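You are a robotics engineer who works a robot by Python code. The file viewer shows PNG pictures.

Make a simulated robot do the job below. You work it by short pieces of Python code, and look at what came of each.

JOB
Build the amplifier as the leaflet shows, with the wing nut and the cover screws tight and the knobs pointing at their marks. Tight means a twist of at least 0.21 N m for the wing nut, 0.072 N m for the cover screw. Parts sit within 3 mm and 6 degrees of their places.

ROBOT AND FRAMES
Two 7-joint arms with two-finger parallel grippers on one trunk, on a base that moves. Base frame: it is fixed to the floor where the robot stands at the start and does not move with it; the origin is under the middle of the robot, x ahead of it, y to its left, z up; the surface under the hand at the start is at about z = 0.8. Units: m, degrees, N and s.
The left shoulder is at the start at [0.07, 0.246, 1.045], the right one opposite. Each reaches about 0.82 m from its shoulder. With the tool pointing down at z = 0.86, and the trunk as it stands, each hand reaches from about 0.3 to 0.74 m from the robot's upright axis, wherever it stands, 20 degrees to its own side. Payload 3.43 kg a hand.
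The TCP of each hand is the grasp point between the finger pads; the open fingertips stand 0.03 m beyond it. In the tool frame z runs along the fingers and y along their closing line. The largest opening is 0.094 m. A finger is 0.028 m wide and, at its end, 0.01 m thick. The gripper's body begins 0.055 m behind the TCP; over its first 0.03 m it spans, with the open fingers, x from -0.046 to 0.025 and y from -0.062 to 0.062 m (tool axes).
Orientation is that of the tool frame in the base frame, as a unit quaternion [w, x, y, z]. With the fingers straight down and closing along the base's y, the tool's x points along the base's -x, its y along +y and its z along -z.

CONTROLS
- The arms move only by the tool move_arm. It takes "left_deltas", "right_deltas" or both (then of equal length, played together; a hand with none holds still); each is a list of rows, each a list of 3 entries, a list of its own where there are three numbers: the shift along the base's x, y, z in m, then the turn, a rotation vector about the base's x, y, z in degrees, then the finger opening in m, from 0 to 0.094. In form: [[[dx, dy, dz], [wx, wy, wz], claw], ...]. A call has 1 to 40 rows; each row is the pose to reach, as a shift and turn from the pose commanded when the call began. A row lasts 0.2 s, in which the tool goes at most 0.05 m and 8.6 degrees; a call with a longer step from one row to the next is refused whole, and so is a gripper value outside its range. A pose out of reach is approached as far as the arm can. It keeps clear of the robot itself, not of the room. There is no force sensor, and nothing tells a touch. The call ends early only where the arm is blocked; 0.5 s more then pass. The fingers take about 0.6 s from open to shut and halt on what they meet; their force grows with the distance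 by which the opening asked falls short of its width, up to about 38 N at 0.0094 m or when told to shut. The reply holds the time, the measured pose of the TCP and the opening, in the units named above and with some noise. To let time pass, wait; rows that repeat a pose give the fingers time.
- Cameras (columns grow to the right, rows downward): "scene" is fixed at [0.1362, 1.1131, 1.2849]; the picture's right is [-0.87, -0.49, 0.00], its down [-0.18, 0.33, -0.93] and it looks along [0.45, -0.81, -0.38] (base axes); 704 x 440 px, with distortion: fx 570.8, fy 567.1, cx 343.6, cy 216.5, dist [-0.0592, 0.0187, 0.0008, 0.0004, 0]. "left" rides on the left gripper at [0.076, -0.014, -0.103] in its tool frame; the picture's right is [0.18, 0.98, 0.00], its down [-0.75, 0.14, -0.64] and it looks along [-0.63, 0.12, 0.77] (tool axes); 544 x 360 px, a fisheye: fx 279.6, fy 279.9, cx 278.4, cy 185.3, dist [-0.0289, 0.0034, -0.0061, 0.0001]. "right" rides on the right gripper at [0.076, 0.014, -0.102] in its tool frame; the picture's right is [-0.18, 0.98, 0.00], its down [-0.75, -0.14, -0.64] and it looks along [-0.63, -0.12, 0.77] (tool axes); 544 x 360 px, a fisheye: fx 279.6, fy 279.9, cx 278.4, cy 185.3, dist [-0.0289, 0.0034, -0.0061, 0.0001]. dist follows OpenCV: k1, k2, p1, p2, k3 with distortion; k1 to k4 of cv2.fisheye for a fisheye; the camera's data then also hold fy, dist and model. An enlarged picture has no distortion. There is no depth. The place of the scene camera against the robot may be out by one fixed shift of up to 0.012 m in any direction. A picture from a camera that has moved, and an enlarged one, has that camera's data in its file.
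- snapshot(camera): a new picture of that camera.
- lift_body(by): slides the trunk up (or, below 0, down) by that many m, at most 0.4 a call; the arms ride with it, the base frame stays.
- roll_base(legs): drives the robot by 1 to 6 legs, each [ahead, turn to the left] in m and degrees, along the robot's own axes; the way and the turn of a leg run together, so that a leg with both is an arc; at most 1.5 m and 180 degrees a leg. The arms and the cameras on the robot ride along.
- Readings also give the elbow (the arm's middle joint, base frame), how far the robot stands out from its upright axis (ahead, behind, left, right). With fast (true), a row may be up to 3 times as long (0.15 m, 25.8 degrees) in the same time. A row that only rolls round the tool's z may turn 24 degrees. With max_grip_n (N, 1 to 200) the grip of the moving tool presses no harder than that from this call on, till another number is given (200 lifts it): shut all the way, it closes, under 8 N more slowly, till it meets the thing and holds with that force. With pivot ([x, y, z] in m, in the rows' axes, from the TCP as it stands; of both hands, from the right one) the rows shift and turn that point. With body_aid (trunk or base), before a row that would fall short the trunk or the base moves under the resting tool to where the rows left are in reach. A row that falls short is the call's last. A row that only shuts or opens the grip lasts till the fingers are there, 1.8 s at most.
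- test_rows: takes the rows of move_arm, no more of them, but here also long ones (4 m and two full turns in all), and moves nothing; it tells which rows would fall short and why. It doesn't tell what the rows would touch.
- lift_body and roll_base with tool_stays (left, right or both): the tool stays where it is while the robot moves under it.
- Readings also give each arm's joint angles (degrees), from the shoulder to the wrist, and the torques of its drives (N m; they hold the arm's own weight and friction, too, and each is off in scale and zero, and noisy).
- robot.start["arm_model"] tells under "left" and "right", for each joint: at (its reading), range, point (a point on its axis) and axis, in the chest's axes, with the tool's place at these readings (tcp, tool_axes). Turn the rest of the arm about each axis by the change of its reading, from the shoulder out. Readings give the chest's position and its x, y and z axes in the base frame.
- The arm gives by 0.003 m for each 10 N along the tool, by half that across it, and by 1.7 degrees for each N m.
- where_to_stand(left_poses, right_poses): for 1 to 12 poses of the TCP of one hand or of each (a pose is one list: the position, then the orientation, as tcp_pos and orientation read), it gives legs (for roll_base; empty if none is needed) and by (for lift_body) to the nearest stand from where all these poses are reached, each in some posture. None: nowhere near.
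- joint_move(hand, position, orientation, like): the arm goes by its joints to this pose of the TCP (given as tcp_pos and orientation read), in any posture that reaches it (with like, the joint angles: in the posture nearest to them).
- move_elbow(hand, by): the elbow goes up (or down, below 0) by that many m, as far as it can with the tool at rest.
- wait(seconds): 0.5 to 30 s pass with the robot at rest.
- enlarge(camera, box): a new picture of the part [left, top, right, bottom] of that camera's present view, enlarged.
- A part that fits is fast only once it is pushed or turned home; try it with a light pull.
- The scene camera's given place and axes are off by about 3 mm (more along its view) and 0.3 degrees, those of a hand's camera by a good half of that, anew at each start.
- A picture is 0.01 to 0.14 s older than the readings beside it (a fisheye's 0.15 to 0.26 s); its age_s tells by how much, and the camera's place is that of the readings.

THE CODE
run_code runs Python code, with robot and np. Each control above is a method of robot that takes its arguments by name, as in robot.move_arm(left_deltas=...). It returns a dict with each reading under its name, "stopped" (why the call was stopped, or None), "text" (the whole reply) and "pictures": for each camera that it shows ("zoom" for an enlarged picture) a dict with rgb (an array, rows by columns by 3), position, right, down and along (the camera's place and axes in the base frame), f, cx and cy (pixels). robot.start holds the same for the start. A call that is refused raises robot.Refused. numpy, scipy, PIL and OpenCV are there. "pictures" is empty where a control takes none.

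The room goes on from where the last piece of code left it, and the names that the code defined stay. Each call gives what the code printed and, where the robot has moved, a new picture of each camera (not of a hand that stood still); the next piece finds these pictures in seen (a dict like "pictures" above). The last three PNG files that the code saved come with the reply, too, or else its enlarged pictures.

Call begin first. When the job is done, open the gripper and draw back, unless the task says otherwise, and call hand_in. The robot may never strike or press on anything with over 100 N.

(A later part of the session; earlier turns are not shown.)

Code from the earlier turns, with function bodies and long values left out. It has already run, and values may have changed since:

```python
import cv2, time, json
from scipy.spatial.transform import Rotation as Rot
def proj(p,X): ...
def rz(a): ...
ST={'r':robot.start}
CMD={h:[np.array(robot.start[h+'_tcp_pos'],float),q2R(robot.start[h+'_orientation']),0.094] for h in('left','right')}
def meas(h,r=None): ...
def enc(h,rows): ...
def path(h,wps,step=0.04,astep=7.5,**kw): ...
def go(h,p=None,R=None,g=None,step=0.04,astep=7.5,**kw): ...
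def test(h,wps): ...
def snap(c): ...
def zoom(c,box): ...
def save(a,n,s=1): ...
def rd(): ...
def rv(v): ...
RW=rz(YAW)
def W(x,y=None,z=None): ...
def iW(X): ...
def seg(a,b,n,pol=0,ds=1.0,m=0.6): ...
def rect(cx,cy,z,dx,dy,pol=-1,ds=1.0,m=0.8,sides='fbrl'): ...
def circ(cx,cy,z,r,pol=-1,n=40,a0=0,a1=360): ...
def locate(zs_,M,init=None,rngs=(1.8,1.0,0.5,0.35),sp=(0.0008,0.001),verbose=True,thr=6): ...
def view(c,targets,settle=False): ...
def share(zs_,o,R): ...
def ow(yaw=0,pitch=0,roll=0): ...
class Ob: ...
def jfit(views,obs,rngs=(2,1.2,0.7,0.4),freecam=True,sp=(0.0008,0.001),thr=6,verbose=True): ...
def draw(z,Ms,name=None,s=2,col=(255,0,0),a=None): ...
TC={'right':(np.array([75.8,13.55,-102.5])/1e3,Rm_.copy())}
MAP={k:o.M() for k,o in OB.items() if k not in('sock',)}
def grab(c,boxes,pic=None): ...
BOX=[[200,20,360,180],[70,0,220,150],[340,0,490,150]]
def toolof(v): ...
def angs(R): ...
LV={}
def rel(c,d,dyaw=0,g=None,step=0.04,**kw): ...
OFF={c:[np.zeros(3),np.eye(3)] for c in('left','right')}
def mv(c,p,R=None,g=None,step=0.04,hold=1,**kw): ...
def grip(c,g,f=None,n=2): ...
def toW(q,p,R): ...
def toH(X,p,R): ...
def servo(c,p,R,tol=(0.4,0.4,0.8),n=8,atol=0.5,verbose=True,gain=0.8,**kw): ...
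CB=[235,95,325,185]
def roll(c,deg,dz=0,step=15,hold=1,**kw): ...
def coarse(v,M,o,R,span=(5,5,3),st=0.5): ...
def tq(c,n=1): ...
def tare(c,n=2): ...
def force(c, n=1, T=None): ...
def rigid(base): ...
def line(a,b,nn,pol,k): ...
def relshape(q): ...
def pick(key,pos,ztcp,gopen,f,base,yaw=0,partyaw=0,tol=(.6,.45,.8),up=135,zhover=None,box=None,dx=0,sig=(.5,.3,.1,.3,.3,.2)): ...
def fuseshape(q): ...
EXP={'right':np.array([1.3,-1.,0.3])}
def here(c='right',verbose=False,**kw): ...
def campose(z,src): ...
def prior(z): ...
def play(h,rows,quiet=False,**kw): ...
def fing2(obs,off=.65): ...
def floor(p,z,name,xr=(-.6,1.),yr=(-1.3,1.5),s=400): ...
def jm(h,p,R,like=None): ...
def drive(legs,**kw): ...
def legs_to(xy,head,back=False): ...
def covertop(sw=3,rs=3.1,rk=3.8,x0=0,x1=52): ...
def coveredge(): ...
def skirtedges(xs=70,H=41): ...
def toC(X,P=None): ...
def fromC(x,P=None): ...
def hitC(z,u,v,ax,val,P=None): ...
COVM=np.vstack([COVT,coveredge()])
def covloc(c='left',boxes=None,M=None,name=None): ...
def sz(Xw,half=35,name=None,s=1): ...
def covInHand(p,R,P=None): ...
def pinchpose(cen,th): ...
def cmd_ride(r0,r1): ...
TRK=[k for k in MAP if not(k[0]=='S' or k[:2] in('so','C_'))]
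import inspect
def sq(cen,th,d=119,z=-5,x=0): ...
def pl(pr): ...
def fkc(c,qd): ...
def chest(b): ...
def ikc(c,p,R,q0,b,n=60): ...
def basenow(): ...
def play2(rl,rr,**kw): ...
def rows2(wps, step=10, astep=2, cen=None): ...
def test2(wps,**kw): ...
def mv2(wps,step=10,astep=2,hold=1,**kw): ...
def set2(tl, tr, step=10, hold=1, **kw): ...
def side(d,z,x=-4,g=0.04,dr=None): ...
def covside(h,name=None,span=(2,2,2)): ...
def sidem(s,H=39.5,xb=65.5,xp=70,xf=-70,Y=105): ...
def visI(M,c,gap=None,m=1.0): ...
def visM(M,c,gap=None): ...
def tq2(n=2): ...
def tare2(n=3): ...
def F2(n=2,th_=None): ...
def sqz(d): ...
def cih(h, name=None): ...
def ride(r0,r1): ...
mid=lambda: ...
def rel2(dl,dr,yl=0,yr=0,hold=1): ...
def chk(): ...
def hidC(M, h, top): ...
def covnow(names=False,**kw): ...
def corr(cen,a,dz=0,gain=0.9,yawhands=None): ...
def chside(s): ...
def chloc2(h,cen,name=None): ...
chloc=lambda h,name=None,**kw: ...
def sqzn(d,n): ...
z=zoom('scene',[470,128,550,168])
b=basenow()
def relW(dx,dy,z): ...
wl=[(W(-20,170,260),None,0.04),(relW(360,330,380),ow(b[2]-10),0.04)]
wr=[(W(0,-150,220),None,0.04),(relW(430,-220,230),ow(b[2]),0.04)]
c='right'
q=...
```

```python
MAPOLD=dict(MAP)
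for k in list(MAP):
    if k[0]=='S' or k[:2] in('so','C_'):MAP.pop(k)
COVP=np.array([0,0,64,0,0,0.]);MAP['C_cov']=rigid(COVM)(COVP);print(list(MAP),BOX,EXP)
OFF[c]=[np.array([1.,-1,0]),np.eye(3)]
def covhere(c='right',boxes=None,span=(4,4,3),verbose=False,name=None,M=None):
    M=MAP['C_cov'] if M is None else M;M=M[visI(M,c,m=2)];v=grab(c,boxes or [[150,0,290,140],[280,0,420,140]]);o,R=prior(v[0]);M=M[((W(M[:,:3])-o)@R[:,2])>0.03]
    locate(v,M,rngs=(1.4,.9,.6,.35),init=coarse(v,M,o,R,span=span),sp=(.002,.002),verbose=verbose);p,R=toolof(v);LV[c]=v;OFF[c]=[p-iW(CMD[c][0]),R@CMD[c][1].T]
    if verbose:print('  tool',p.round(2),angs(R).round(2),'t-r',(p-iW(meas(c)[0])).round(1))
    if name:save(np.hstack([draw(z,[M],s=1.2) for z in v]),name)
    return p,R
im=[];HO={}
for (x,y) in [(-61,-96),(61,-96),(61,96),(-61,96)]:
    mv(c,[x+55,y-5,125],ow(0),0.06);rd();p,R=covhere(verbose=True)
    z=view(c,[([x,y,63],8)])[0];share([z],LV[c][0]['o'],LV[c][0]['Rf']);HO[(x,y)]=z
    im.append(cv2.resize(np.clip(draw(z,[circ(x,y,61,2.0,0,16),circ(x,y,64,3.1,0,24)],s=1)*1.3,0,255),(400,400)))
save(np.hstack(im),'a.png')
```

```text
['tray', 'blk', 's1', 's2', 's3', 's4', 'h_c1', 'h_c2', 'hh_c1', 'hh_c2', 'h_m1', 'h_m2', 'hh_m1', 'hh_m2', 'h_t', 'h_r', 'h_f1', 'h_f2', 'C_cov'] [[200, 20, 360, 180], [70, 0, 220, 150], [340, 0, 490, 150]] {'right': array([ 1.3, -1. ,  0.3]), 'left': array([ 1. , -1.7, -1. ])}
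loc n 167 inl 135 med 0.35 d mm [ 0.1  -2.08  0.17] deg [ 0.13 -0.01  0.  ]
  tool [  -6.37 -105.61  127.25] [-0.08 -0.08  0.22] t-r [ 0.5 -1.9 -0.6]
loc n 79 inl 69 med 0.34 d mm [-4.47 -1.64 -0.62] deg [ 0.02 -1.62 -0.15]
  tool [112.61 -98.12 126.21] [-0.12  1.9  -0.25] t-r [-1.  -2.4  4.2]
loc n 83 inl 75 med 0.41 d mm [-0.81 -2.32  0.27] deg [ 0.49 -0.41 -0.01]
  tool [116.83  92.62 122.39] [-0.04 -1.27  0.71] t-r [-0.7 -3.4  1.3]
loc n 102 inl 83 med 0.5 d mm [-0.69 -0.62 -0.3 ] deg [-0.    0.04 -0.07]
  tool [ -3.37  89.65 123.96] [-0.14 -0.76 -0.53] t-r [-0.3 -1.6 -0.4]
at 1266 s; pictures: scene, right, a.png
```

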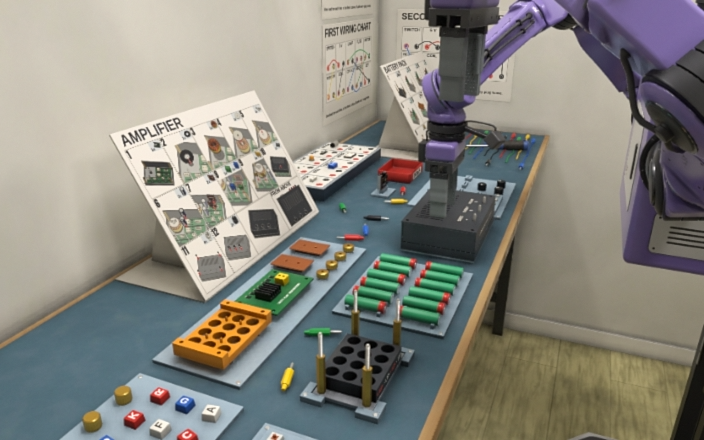

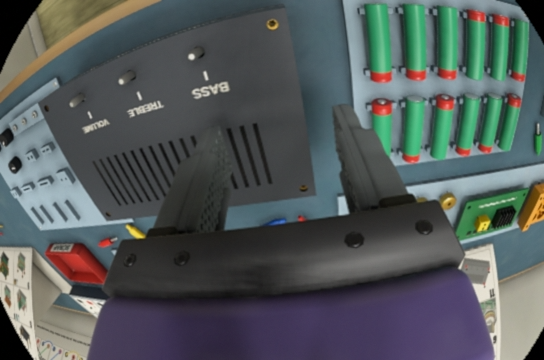

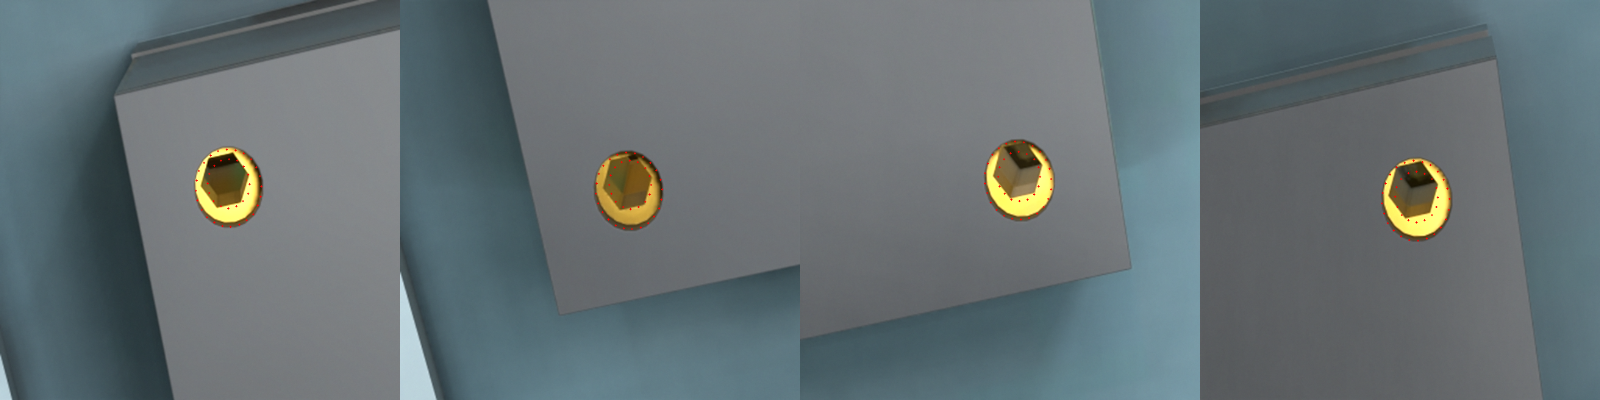

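```python
mv(c,[-20,-60,150],ow(0),0.03);mv(c,[-20,-195,110],ow(0),0.06);rd();p,R=here(c,verbose=True,keys=TRK)
v=view(c,[([-56.9,y,18],8) for y in(-150.86,-178.81,-206.74,-234.68)]);share(v,LV[c][0]['o'],LV[c][0]['Rf'])
save(np.hstack([cv2.resize(draw(z,[MAP[k]],s=1),(420,420)) for z,k in zip(v,['s1','s2','s3','s4'])]),'a.png')
for k in ['s1','s2','s3','s4','blk']:m=MAP[k];print(k,len(m),m[:,:3].min(0).round(2),m[:,:3].max(0).round(2),set(m[:,9]))
sz([-57,-190,18],14,'b.png')
```

```text
loc n 771 inl 763 med 0.21 d mm [-0.38  0.09  0.39] deg [ 0.01 -0.07  0.04]
  tool [ -21.08 -192.21  110.3 ] ypr [0.39 0.22 0.03] | cmd [ -20.71 -192.54  110.2 ] | read [ -22.4 -192.3  110.6] gap 0.0598
s1 24 [ -60.47 -154.46   19.13] [ -53.29 -147.27   19.13] {np.float64(-1.0)}
s2 24 [ -60.46 -182.39   19.11] [ -53.29 -175.22   19.11] {np.float64(-1.0)}
s3 24 [ -60.44 -210.32   19.09] [ -53.28 -203.16   19.09] {np.float64(-1.0)}
s4 24 [ -60.44 -238.27   19.1 ] [ -53.27 -231.1    19.1 ] {np.float64(-1.0)}
blk 132 [ -66.89 -248.72   15.07] [ -46.83 -137.39   15.07] {np.float64(-1.0)}
at 1270 s; pictures: scene, right, a.png, b.png
```

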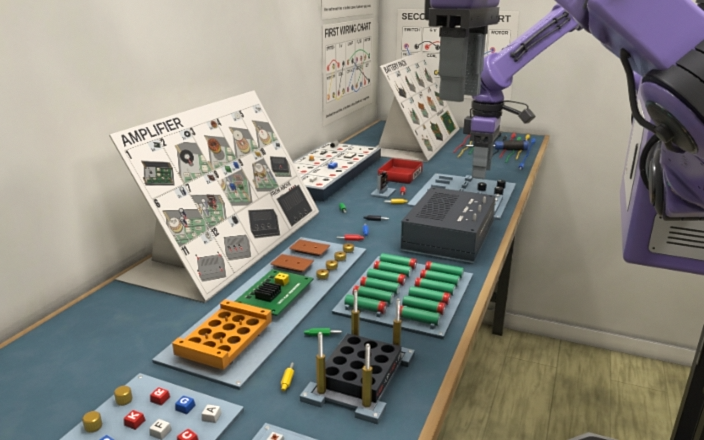

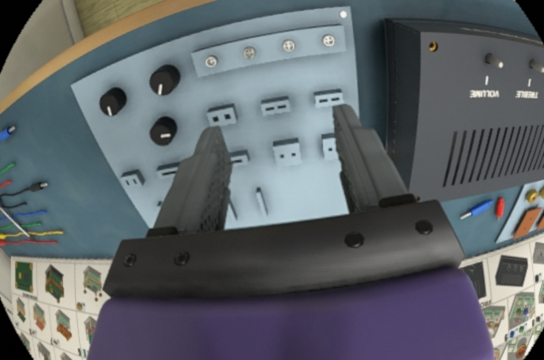

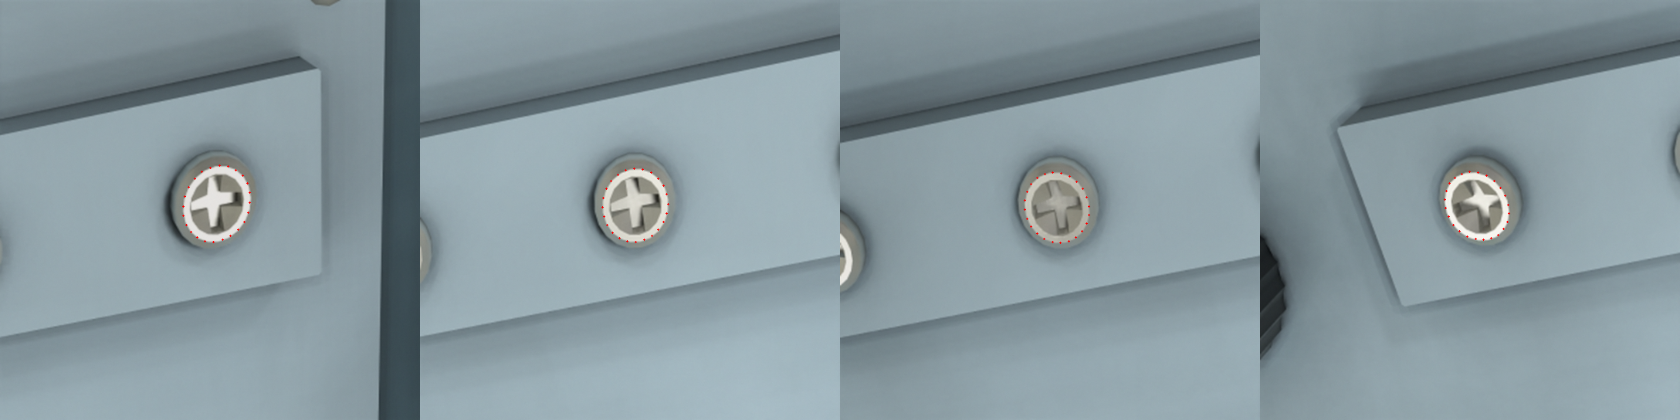

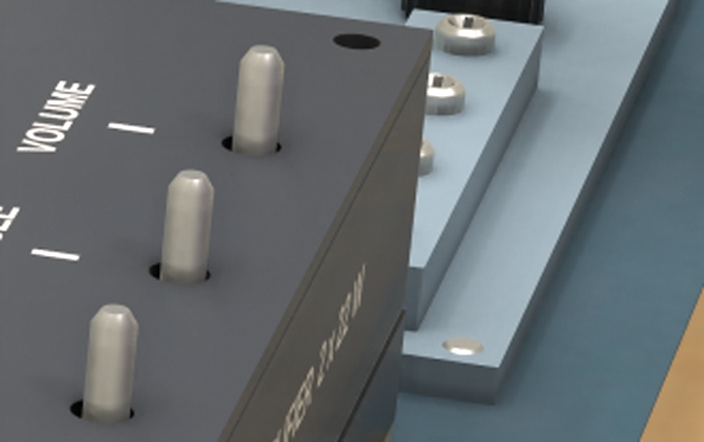

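```python
SCR={'s1':(-56.88,-150.86),'s2':(-56.87,-178.81),'s3':(-56.86,-206.74),'s4':(-56.86,-234.68)}
key='s4';x_,y_=SCR[key]
mv(c,[x_,y_,58],ow(0),0.018,step=0.02);rd();servo(c,[x_,y_,58],ow(0),tol=(.6,.6,1.5),atol=.35,keys=TRK)
tare(c)
mv(c,[x_,y_,46.3],None,step=0.005);rd();servo(c,[x_,y_,46.0],ow(0),tol=(.5,.4,.45),atol=.6,n=10,keys=TRK);print(force(c,2).round(1))
z=grab(c,[CB])[0];save(z['rgb'],'a.png',1.3)
sz([x_,y_,25],14,'b.png')
```

```text
servo 3 at [ -56.59 -234.34   57.42] err [ 0.27  0.34 -0.58] ypr [-0.05  0.12  0.21] gap 0.0176
servo 1 at [ -57.15 -234.34   46.27] err [-0.29  0.34  0.27] ypr [-0.04  0.2   0.15] gap 0.0176
[ 0.  -0.5  0.5  0. ]
at 1279 s; pictures: scene, right, a.png, b.png
```

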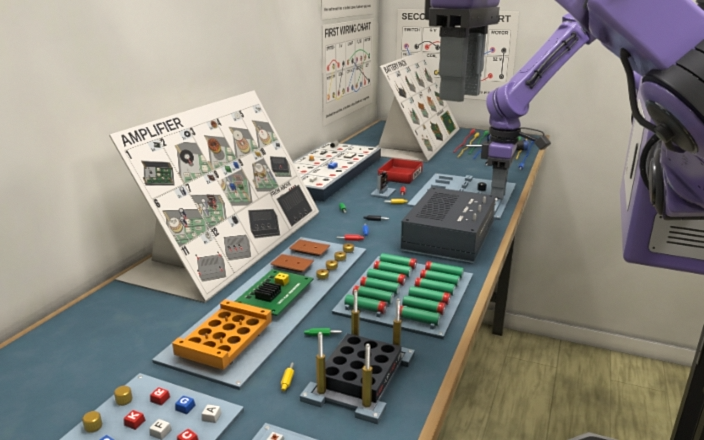

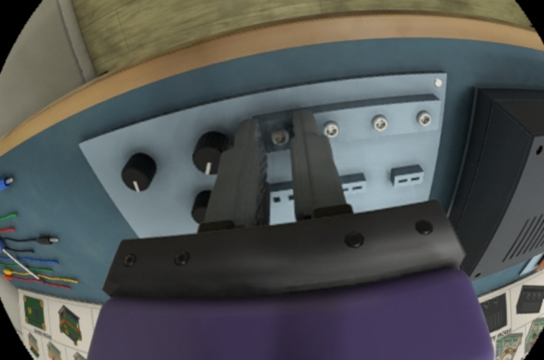

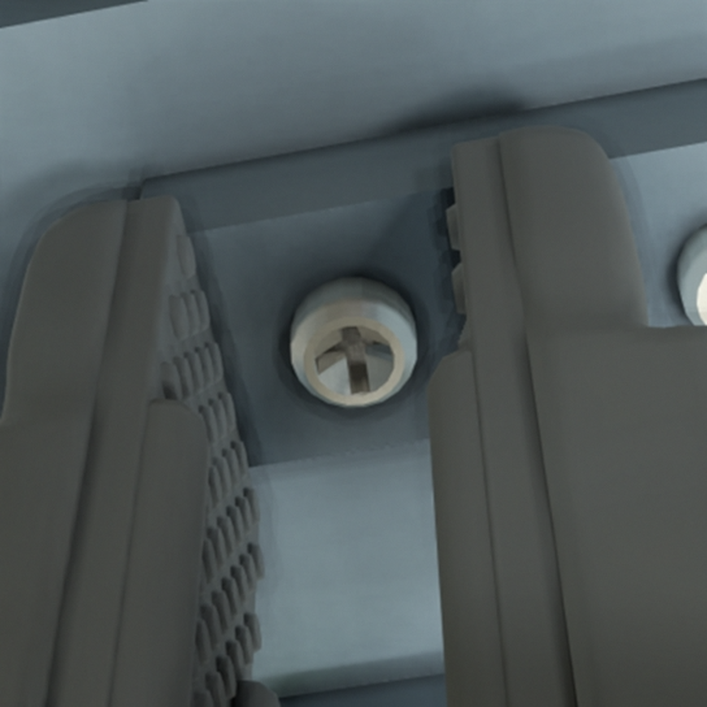

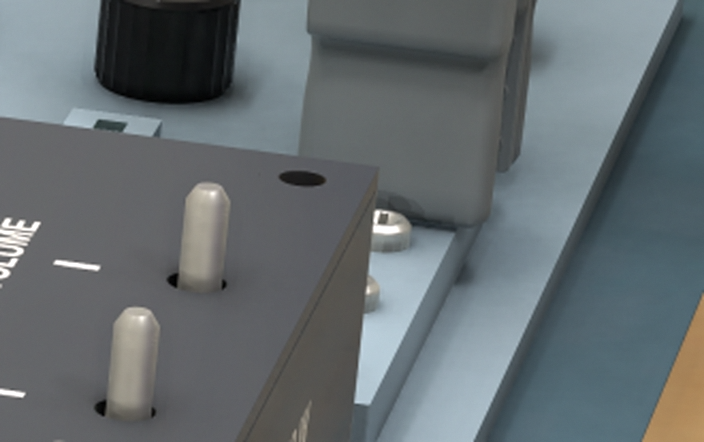

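```python
tare(c,3)
for i in range(5):
    rel(c,[0,0,-0.6],step=.003);rd();p,R=here(c,keys=TRK);F=force(c,2);print(p.round(2),OFF[c][0].round(2),F.round(2))
    if F[2]<-1.5:break
```

```text
[ -56.57 -234.88   46.23] [ 1.18 -0.73  1.39] [ 1.62  0.48 -3.03 -0.  ]
at 1281 s; pictures: scene, 5495_zoom.png, 5496_zoom.png, 5497_zoom.png
```

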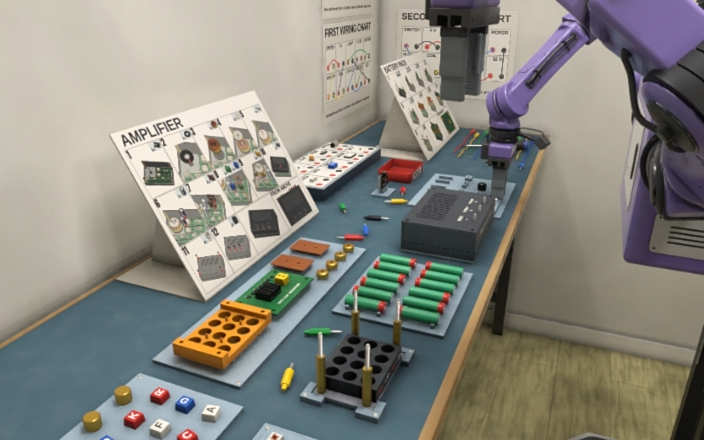

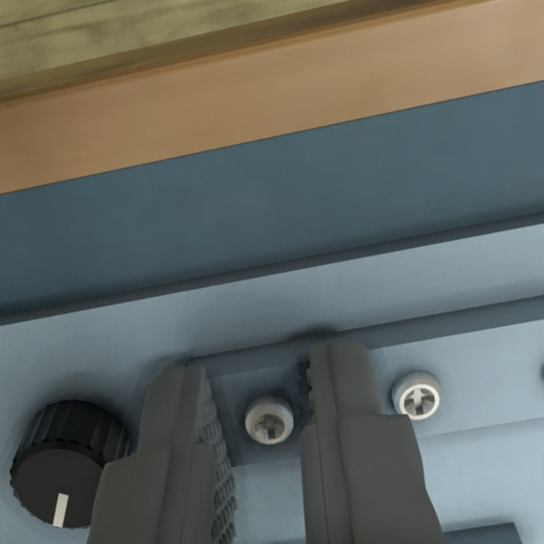

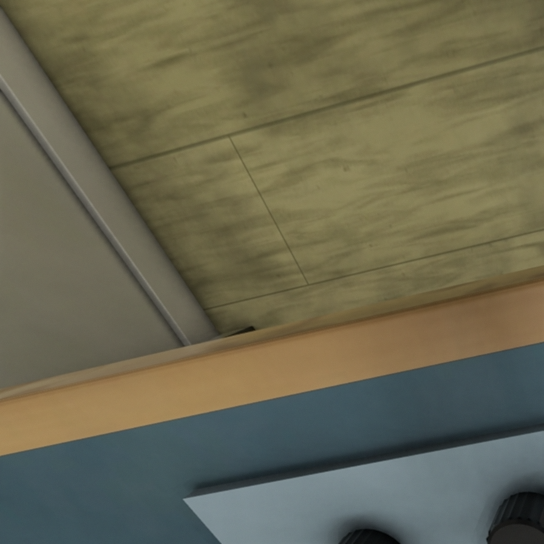

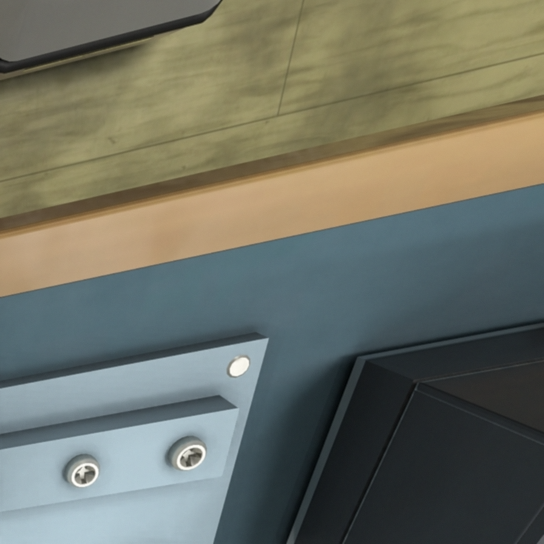

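```python
TIP=31.15
rel(c,[0,0,0.6],step=.003);rd();p,R=here(c,keys=TRK);print(p,force(c,2).round(1))
MAP.pop('s4',None);TRK=[k for k in TRK if k!='s4']
grip(c,0,15,3);rd();p,R=here(c,keys=TRK);print(p,force(c,2).round(1));PG=(p.copy(),R.copy())
z0=grab(c,[CB])[0]
for i in range(4):
    rel(c,[0,0,4],step=.002);rd();p,R=here(c,keys=TRK);print(p.round(2),force(c).round(1),meas(c)[2])
z1=grab(c,[CB])[0]
rel(c,[0,0,10],step=.004);rd();z2=grab(c,[CB])[0]
save(np.hstack([z0['rgb'],z1['rgb'],z2['rgb']]),'a.png')
sz([x_,y_,35],14,'b.png')
```

```text
[ -56.4992 -234.9105   46.2788] [-0.4  0.1  0.1 -0. ]
gap 0.0082
[ -56.5693 -234.5028   46.38  ] [-0.3 -0.2  0.  -0. ]
[ -57.13 -235.23   50.55] [-0.3 -0.4  0.7 -0. ] 0.0082
[ -56.83 -235.13   54.13] [-0.  -0.  -0.9  0. ] 0.0082
[ -55.4  -235.53   58.39] [-0.1 -0.3 -0.2  0. ] 0.0082
[ -56.26 -235.71   62.81] [ 0.  -0.4 -0.2 -0. ] 0.0082
at 1292 s; pictures: scene, right, a.png, b.png
```

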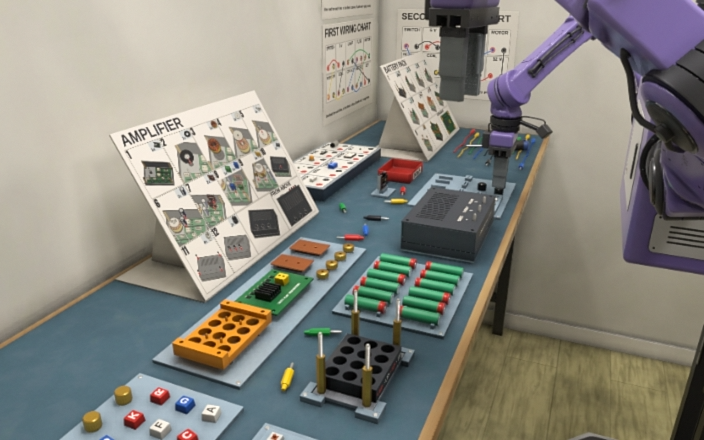

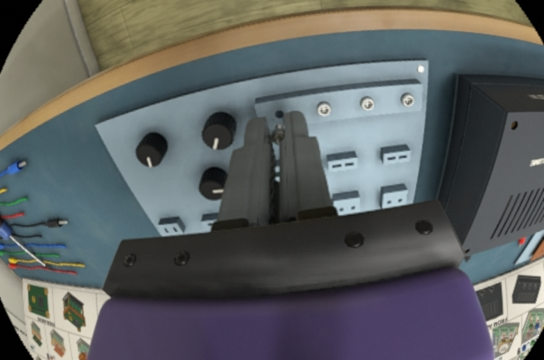

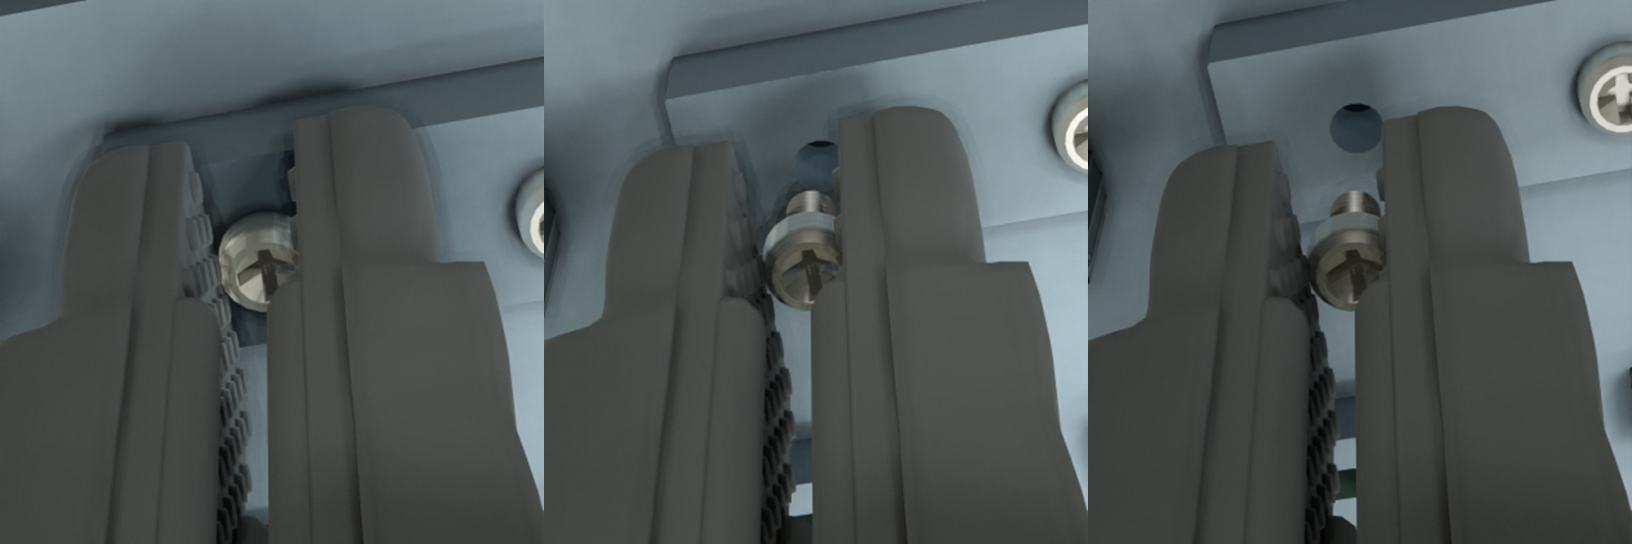

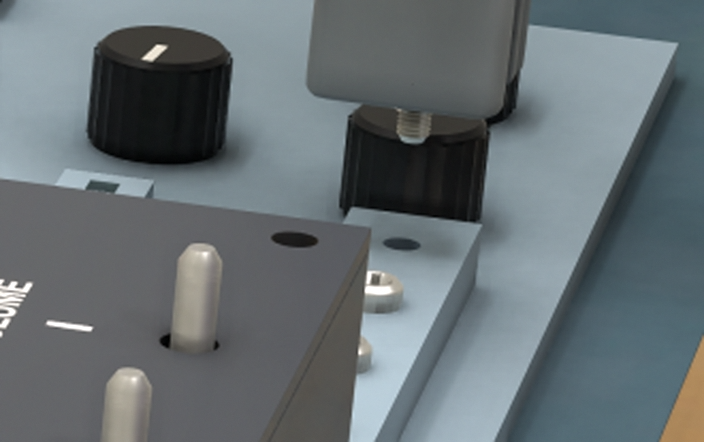

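```python
def topM():
    o=[]
    for i in range(17):
        y=-72+9*i;o+=[line([0,y-1.5,0],[52,y-1.5,0],[0,-1,0],1,6),line([0,y+1.5,0],[52,y+1.5,0],[0,1,0],1,6),np.array([[0,y+d,0,0,1,0,-1,0,0,1] for d in(-.5,0,.5)]+[[52,y+d,0,0,1,0,1,0,0,1] for d in(-.5,0,.5)])]
    for b_ in(-50,0,50):o+=[rect(-39.3,b_,0,6.2,1.8,-1,.8,.4)]
    o.append(rect(0,0,0,140,210,0,1.5,1));M=np.vstack(o);M[:,2]+=64;return M
TOPM=topM()
HOLES={'FR':(-61,-96),'BR':(61,-96),'BL':(61,96),'FL':(-61,96)};FILLED=set()
def sideM(o):
    out=[]
    if o[0]<-85:out+=[seg([-70,-105,2.9],[-70,105,2.9],[0,0,1],1,3,1),seg([-70,-105,6],[-70,105,6],[0,0,1],-1,3,1)]
    for s in(-1,1):
        if s*o[1]>120:out+=[seg([-70,105*s,2.9],[70,105*s,2.9],[0,0,1],1,3,1),seg([-70,105*s,6],[70,105*s,6],[0,0,1],-1,3,1)]
        if o[0]<-85 or s*o[1]>120:out.append(seg([-70,105*s,24],[-70,105*s,62],[-1,s,0],0,2,1))
    return out
def autobox(c,M,n=2,size=130):
    pic=snap(c);uv=proj(pic,W(M[:,:3]));ok=(uv[:,0]>15)&(uv[:,0]<529)&(uv[:,1]>3)&(uv[:,1]<260);uv=uv[ok];B=[]
    for k in range(n):
        best=(0,None)
        for l in range(20,544-size-19,15):
            for t in range(0,240-size+21,15):
                m=(uv[:,0]>l+3)&(uv[:,0]<l+size-3)&(uv[:,1]>t+3)&(uv[:,1]<t+size-3);sc=m.sum()
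                if sc>best[0]:best=(sc,[l,t,l+size,t+size],m)
        if best[0]<8:break
        B.append(best[1]);uv=uv[~best[2]]
    return B,pic
def cloc(c='right',span=(3,3,3),verbose=False,name=None,n=2,sp=(.002,.0015)):
    o=iW(W(iW(CMD[c][0])+OFF[c][0])+CMD[c][1]@TC[c][0])
    M=np.vstack([TOPM]+[circ(*HOLES[k],64,3.1,0,24) for k in HOLES if k not in FILLED]+sideM(o));M=M[visI(M,c,m=2)]
    M=M[((W(M[:,:3])-W(o))@(CMD[c][1]@TC[c][1])[:,2])>0.03]
    B,pic=autobox(c,M,n);v=grab(c,[[215,70,345,200]]+B,pic);o,R=prior(v[0]);o=o+RW@EXPC.get(c,np.zeros(3))/1e3
    locate(v,M,rngs=(1.4,.9,.6,.35),init=coarse(v,M,o,R,span=span),sp=sp,verbose=verbose,thr=4);p,R=toolof(v);LV[c]=v;OFF[c]=[p-iW(CMD[c][0]),R@CMD[c][1].T]
    if verbose:print('  tool',p.round(2),angs(R).round(2),'t-r',(p-iW(meas(c)[0])).round(1))
    if name:save(np.hstack([draw(z,[M],s=1.0) for z in v]),name)
    return p,R
EXPC={'right':np.array([0,-1.,0])}
SH=toH(np.array([x_,y_,15.07]),*PG);print('head underside in hand',SH)
mv(c,[x_,y_,135],None,step=0.02);OFF[c][0]=OFF[c][0]+[-1,-1,0]
mv(c,[-61,-96,112],None,step=0.02);rd();p,R=cloc(verbose=True,name='a.png')
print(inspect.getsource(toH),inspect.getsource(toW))
```

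```text
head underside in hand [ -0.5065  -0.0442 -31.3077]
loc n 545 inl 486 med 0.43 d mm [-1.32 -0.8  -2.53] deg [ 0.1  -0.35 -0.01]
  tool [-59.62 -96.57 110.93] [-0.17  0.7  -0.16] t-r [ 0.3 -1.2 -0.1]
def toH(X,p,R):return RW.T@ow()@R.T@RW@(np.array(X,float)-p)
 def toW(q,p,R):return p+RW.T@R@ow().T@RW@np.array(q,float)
at 1296 s; pictures: scene, right, a.png
```

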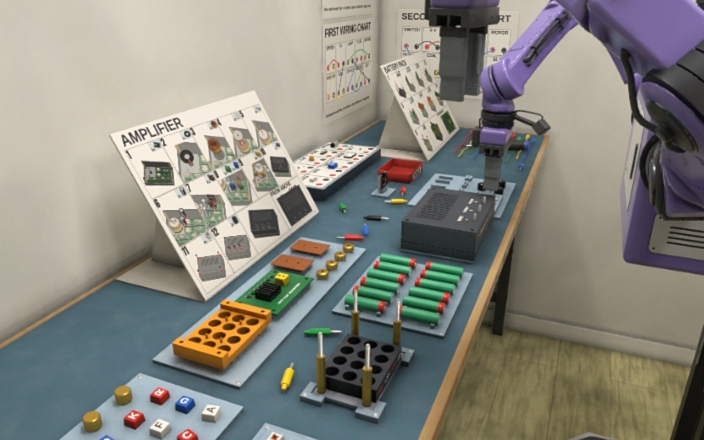

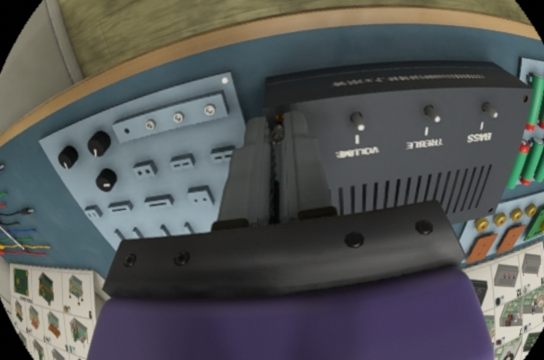

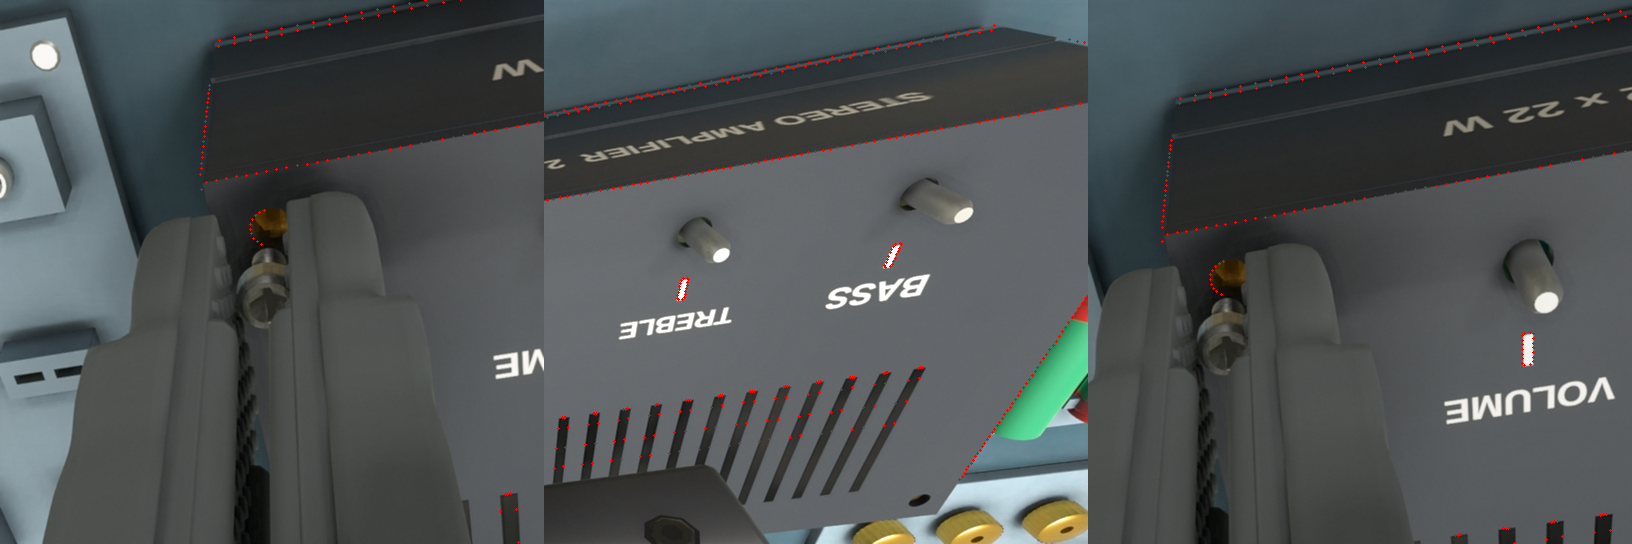

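```python
def sideM(o):
    out=[];d=np.array([-.3,-.25,0]+[0]*7)
    if o[0]<-85:out+=[seg([-70,-105,2.9],[-70,105,2.9],[0,0,1],1,5,1)+d,seg([-70,-105,6],[-70,105,6],[0,0,1],-1,5,1)+d]
    for s in(-1,1):
        if s*o[1]>120:out+=[seg([-70,105*s,2.9],[70,105*s,2.9],[0,0,1],1,5,1)+d,seg([-70,105*s,6],[70,105*s,6],[0,0,1],-1,5,1)+d]
        if o[0]<-85 or s*o[1]>120:out.append(seg([-70,105*s,24],[-70,105*s,62],[-1,s,0],0,2,1))
    return out
def cservo(q,tgt,R,tol=(.3,.3,.8),n=8,atol=.5,gain=.8,verbose=True,loc=None):
    loc=loc or cloc
    for i in range(n+1):
        p,Q=loc(c);e=toW(q,p,Q)-tgt;av=np.degrees(Rot.from_matrix(Q@R.T).as_rotvec());ae=np.linalg.norm(av)
        if ((abs(e)<tol).all() and ae<atol) or i==n:break
        if abs(e).max()>6:print('large error',e);break
        Rn=rv(-np.radians(av)*gain*(ae>atol));e2=toW(q,p,Rn@Q)-tgt
        r=go(c,CMD[c][0]-RW@e2*gain/1e3,Rn@CMD[c][1],quiet=True);r=r if r['stopped'] else rd()
        if r['stopped']:break
    if verbose:print('servo',i,'tool',p.round(2),'err',e.round(2),'ypr',angs(Q).round(2),'gap',meas(c)[2])
    return p,Q,e
hk='FR';HX=np.array(HOLES[hk])+[-.2,-.15];qt=SH+[0,0,-8]
p,R,e=cservo(qt,np.r_[HX,66.5],ow(0))
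tare(c,3);zs_=[grab(c,[CB])[0]]
for i in range(8):
    rel(c,[-.6*e[0],-.6*e[1],-1.3],step=.003);rd();p,R=cloc();e=toW(qt,p,R)-np.r_[HX,64];F=force(c);print(p.round(2),'tip',e.round(2),'off',OFF[c][0].round(1),F.round(1))
    if i in(2,):zs_.append(grab(c,[CB])[0])
    if F[2]<-2:break
zs_.append(grab(c,[CB])[0]);save(np.hstack([z['rgb'] for z in zs_])*1.5,'a.png');sz([*HX,66],12,'b.png')
```

```text
servo 2 tool [-60.91 -96.39 105.68] err [-0.03 -0.09 -0.13] ypr [-0.17  0.27  0.28] gap 0.0082
[-60.81 -96.33 104.5 ] tip [ 0.06 -0.03  1.19] off [ 2.1 -3.9  0.2] [-0.1  0.1 -0.5 -0. ]
[-61.63 -96.63 103.33] tip [-0.75 -0.31  0.02] off [ 1.3 -4.2  0.3] [ 0.1 -0.   0.1  0. ]
[-61.06 -95.22 102.3 ] tip [-0.17  1.11 -1.01] off [ 1.5 -3.   0.6] [-0.2 -0.  -0.2 -0. ]
[-60.58 -96.08 101.08] tip [ 0.3   0.23 -2.23] off [ 1.8 -3.2  0.6] [-0.3 -0.1  0.2 -0. ]
[-61.4  -96.37  99.97] tip [-0.52 -0.05 -3.34] off [ 1.2 -3.4  0.8] [-0.   0.2 -0.4  0. ]
[-61.1  -96.35  98.14] tip [-0.21 -0.04 -5.17] off [ 1.2 -3.4  0.3] [-0.2 -0.1 -0.8  0. ]
[-61.12 -96.34  98.14] tip [-0.21 -0.04 -5.17] off [ 1.  -3.4  1.6] [ 0.1  0.4 -3.6  0. ]
at 1307 s; pictures: scene, right, a.png, b.png
```

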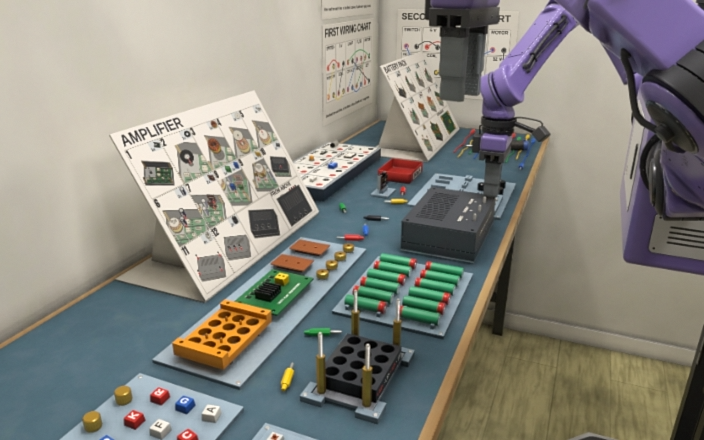

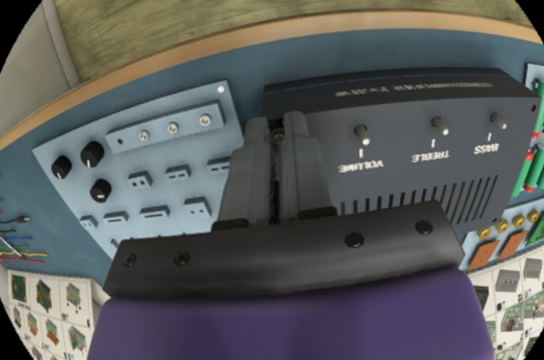

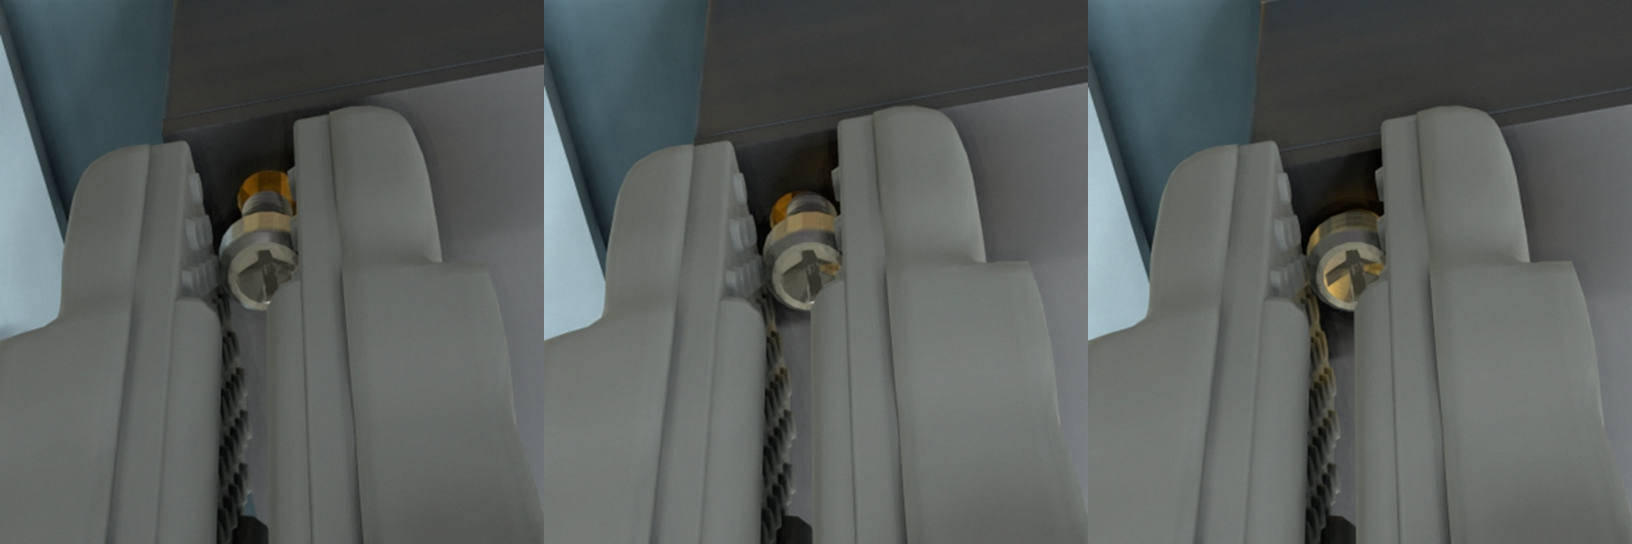

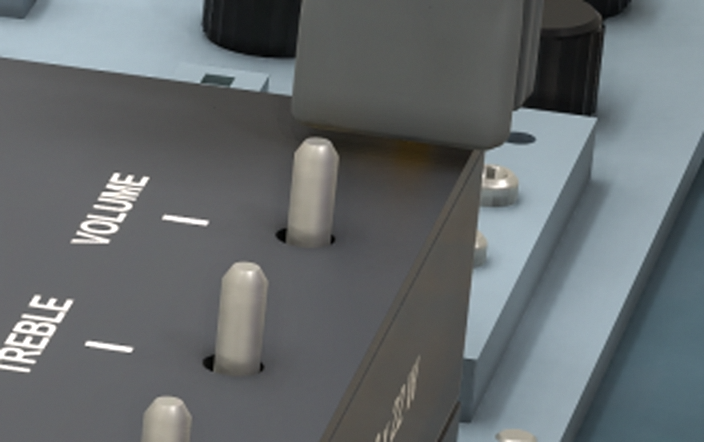

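```python
def j7():return ST['r'][c+'_joint angles'][6]
print(j7(),tq(c,4)[6])
def headpic():return grab(c,[[255,110,305,160]])[0]
ims=[headpic()['rgb']]
for i in range(2):
    if j7()+38>168:break
    roll(c,-38,dz=-0.1,step=13);T=tq(c,3);p,R=cloc();print(p.round(2),angs(R).round(1),'off',OFF[c][0].round(1),'T7',T[6].round(3),force(c,T=T).round(2),j7(),meas(c)[2]);ims.append(headpic()['rgb'])
save(np.clip(np.hstack(ims)*1.5,0,255),'a.png')
```

```text
81.7 -0.0025
[-61.12 -96.33  98.4 ] [-38.2  -0.   -0.2] off [ 1.  -3.4  2. ] T7 0.033 [ 2.9   1.13 -5.21 -0.09] 109.4 0.0082
[-61.38 -96.54  98.38] [-76.2  -0.    0.1] off [ 0.8 -3.6  2. ] T7 0.037 [ 2.86 -1.98 -5.28 -0.16] 135.2 0.0082
at 1313 s; pictures: scene, right, a.png
```

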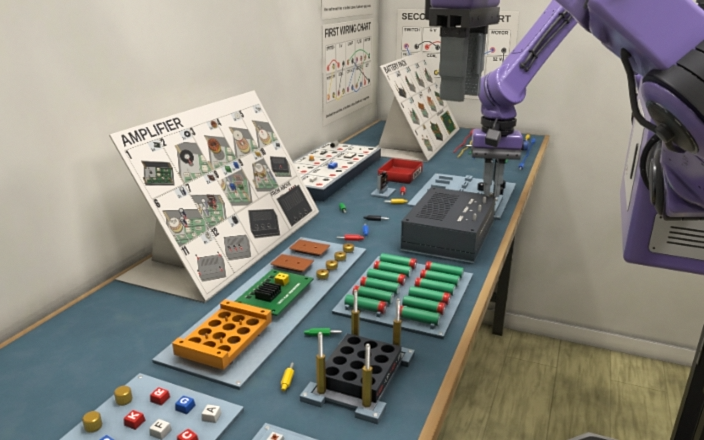

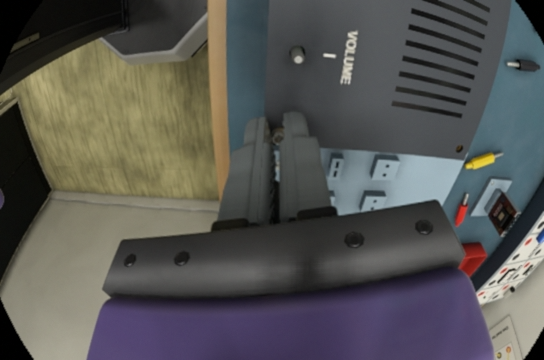

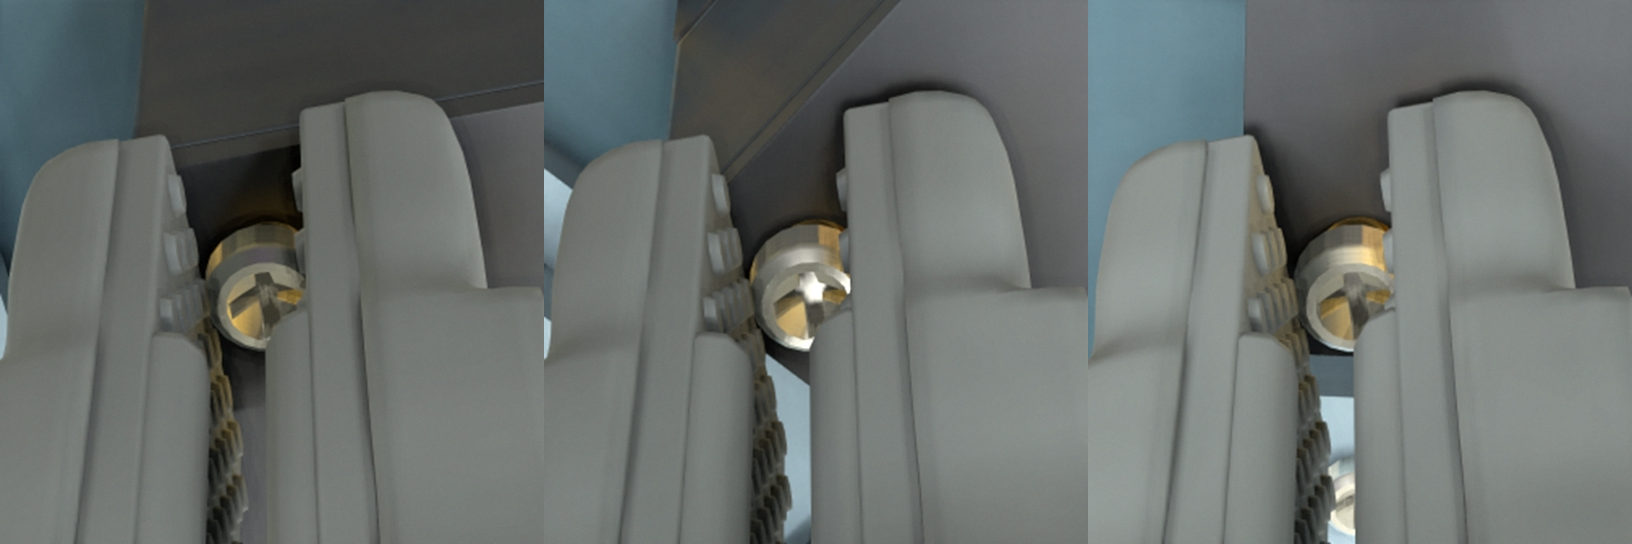

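```python
def headM(q):return circ(q[0],q[1],q[2],3.6,0,40)
def headfit(xy,z,sig=(.15,.15,1.5),name=None,v=None):
    z_=headpic();share([z_],LV[c][0]['o'],LV[c][0]['Rf'])
    ok=visI(headM([xy[0],xy[1],z]),c,m=.3)
    ob=Ob(lambda q:headM(q)[ok],np.array([xy[0],xy[1],z],float),sig);jfit([[z_]],{'head':ob},freecam=False,rngs=(.6,.4,.25),thr=4,verbose=False)
    im=draw(z_,[ob.M()],s=1)
    return ob.p.copy(),im
rel(c,[0,0,1.5]);grip(c,0.017,None,3);rd();p,R=cloc();hp,im=headfit(HX,71.0);print(p.round(2),hp.round(2));ims=[im]
def rollrows(deg,step=20):
    p,R,g=CMD[c];n=int(np.ceil(abs(deg)/step));return [(p,R@rz(-deg*i/n),g) for i in range(1,n+1)]
print(robot.test_rows(right_deltas=enc(c,rollrows(170)))['text'])
for d in(90,90,90):
    r=roll(c,d,step=20);rd();p,R=cloc();hp,im=headfit(HX,71.0);print(p.round(2),angs(R).round(1),'head',hp.round(2),ST['r']['right_joint angles']);ims.append(im)
    if r['stopped']:break
save(np.clip(np.hstack([cv2.resize(i,(420,420)) for i in ims])*1.5,0,255),'a.png')
```

```text
gap 0.017
[-60.75 -96.14  98.58] [-61.41 -96.11  71.44]
every row is in reach
[-59.96 -96.79  98.32] [14.1  0.   0. ] head [-61.37 -96.36  71.07] [145.2, 29.7, 43.0, 127.0, -36.4, -67.4, 70.6]
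[-60.42 -96.48  98.88] [104.1  -0.    0.2] head [-61.37 -96.18  71.22] [127.3, 41.4, 60.2, 127.1, -44.5, -85.4, -4.5]
[-59.88 -95.8   98.38] [-165.8    0.1    0.3] head [-61.19 -96.35  71.35] [112.0, 45.8, 75.3, 127.1, -46.7, -99.0, -85.6]
at 1322 s; pictures: scene, right, a.png
```

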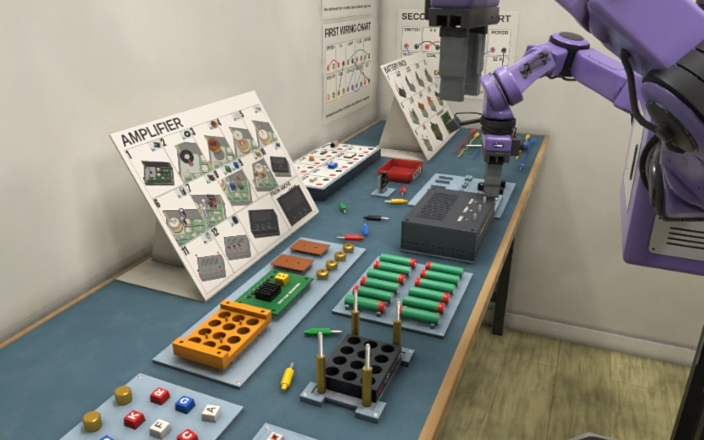

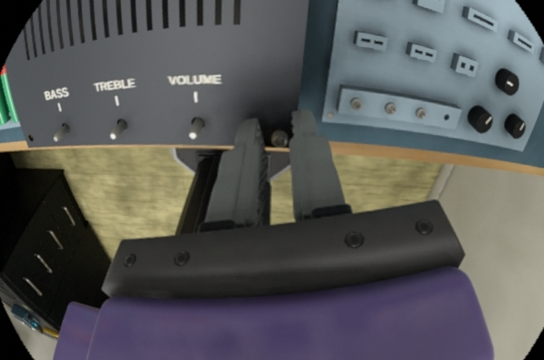

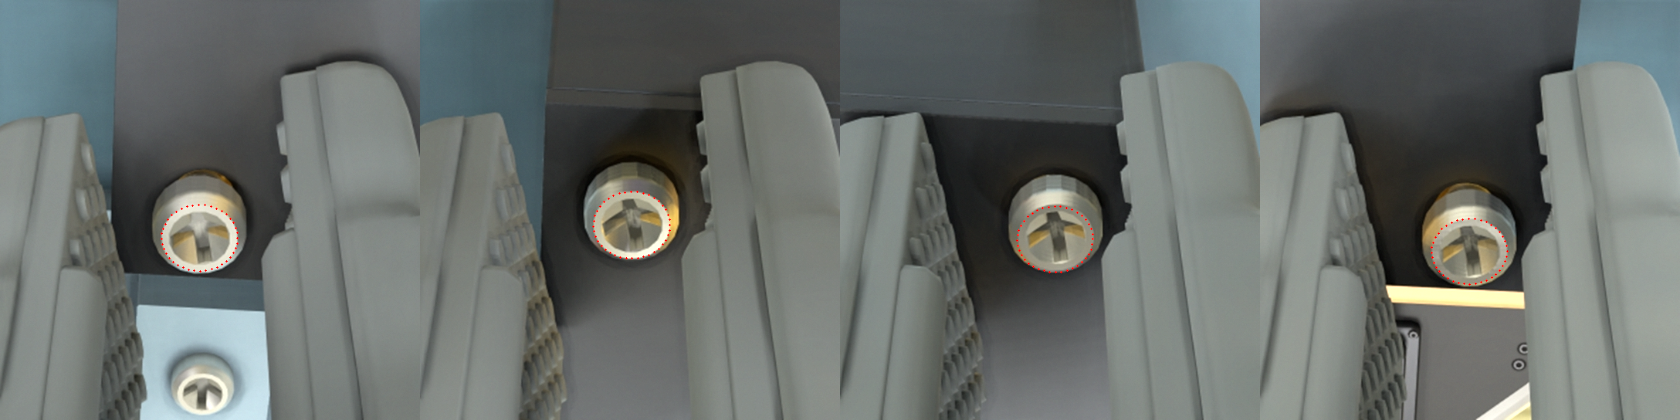

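```python
HX=np.array([-61.35,-96.25])
p,R,e=cservo(np.array([0,0,-29.]),np.r_[HX,69.3],CMD[c][1].copy(),tol=(.35,.35,.5),atol=1)
grip(c,0,15,3);rel(c,[0,0,-1.0]);rd();p,R=cloc();print(p.round(2),OFF[c][0].round(1));ims=[headpic()['rgb']]
for i in range(3):
    r=roll(c,-90,dz=-0.22,step=15);T=tq(c,3);p,R=cloc();hp,im=headfit(HX,p[2]-27.2);print(p.round(2),angs(R).round(1),'off',OFF[c][0].round(1),'head',hp.round(2),'T7',T[6].round(3),j7(),meas(c)[2]);ims.append(im)
    if r['stopped'] or T[6]>.09:break
save(np.clip(np.hstack([cv2.resize(i,(420,420)) for i in ims])*1.5,0,255),'a.png')
```

```text
servo 7 tool [-61.12 -96.11  98.79] err [ 0.24 -0.03  0.49] ypr [-165.91    0.07    0.35] gap 0.017
gap 0.008
[-60.99 -96.26  98.8 ] [ 1.8 -2.1  2.1]
[-61.21 -96.76  98.42] [104.    0.2   0.3] off [ 1.6 -2.6  2. ] head [-61.33 -96.26  71.2 ] T7 0.027 -5.1 0.008
[-61.74 -96.7   97.96] [13.6  0.1  0.4] off [ 1.1 -2.5  1.7] head [-61.37 -96.37  70.63] T7 0.037 71.7 0.008
[-61.53 -96.05  97.99] [-76.2  -0.2   0.1] off [ 1.3 -1.9  2. ] head [-61.39 -96.25  70.69] T7 0.037 136.5 0.008
at 1339 s; pictures: scene, right, a.png
```

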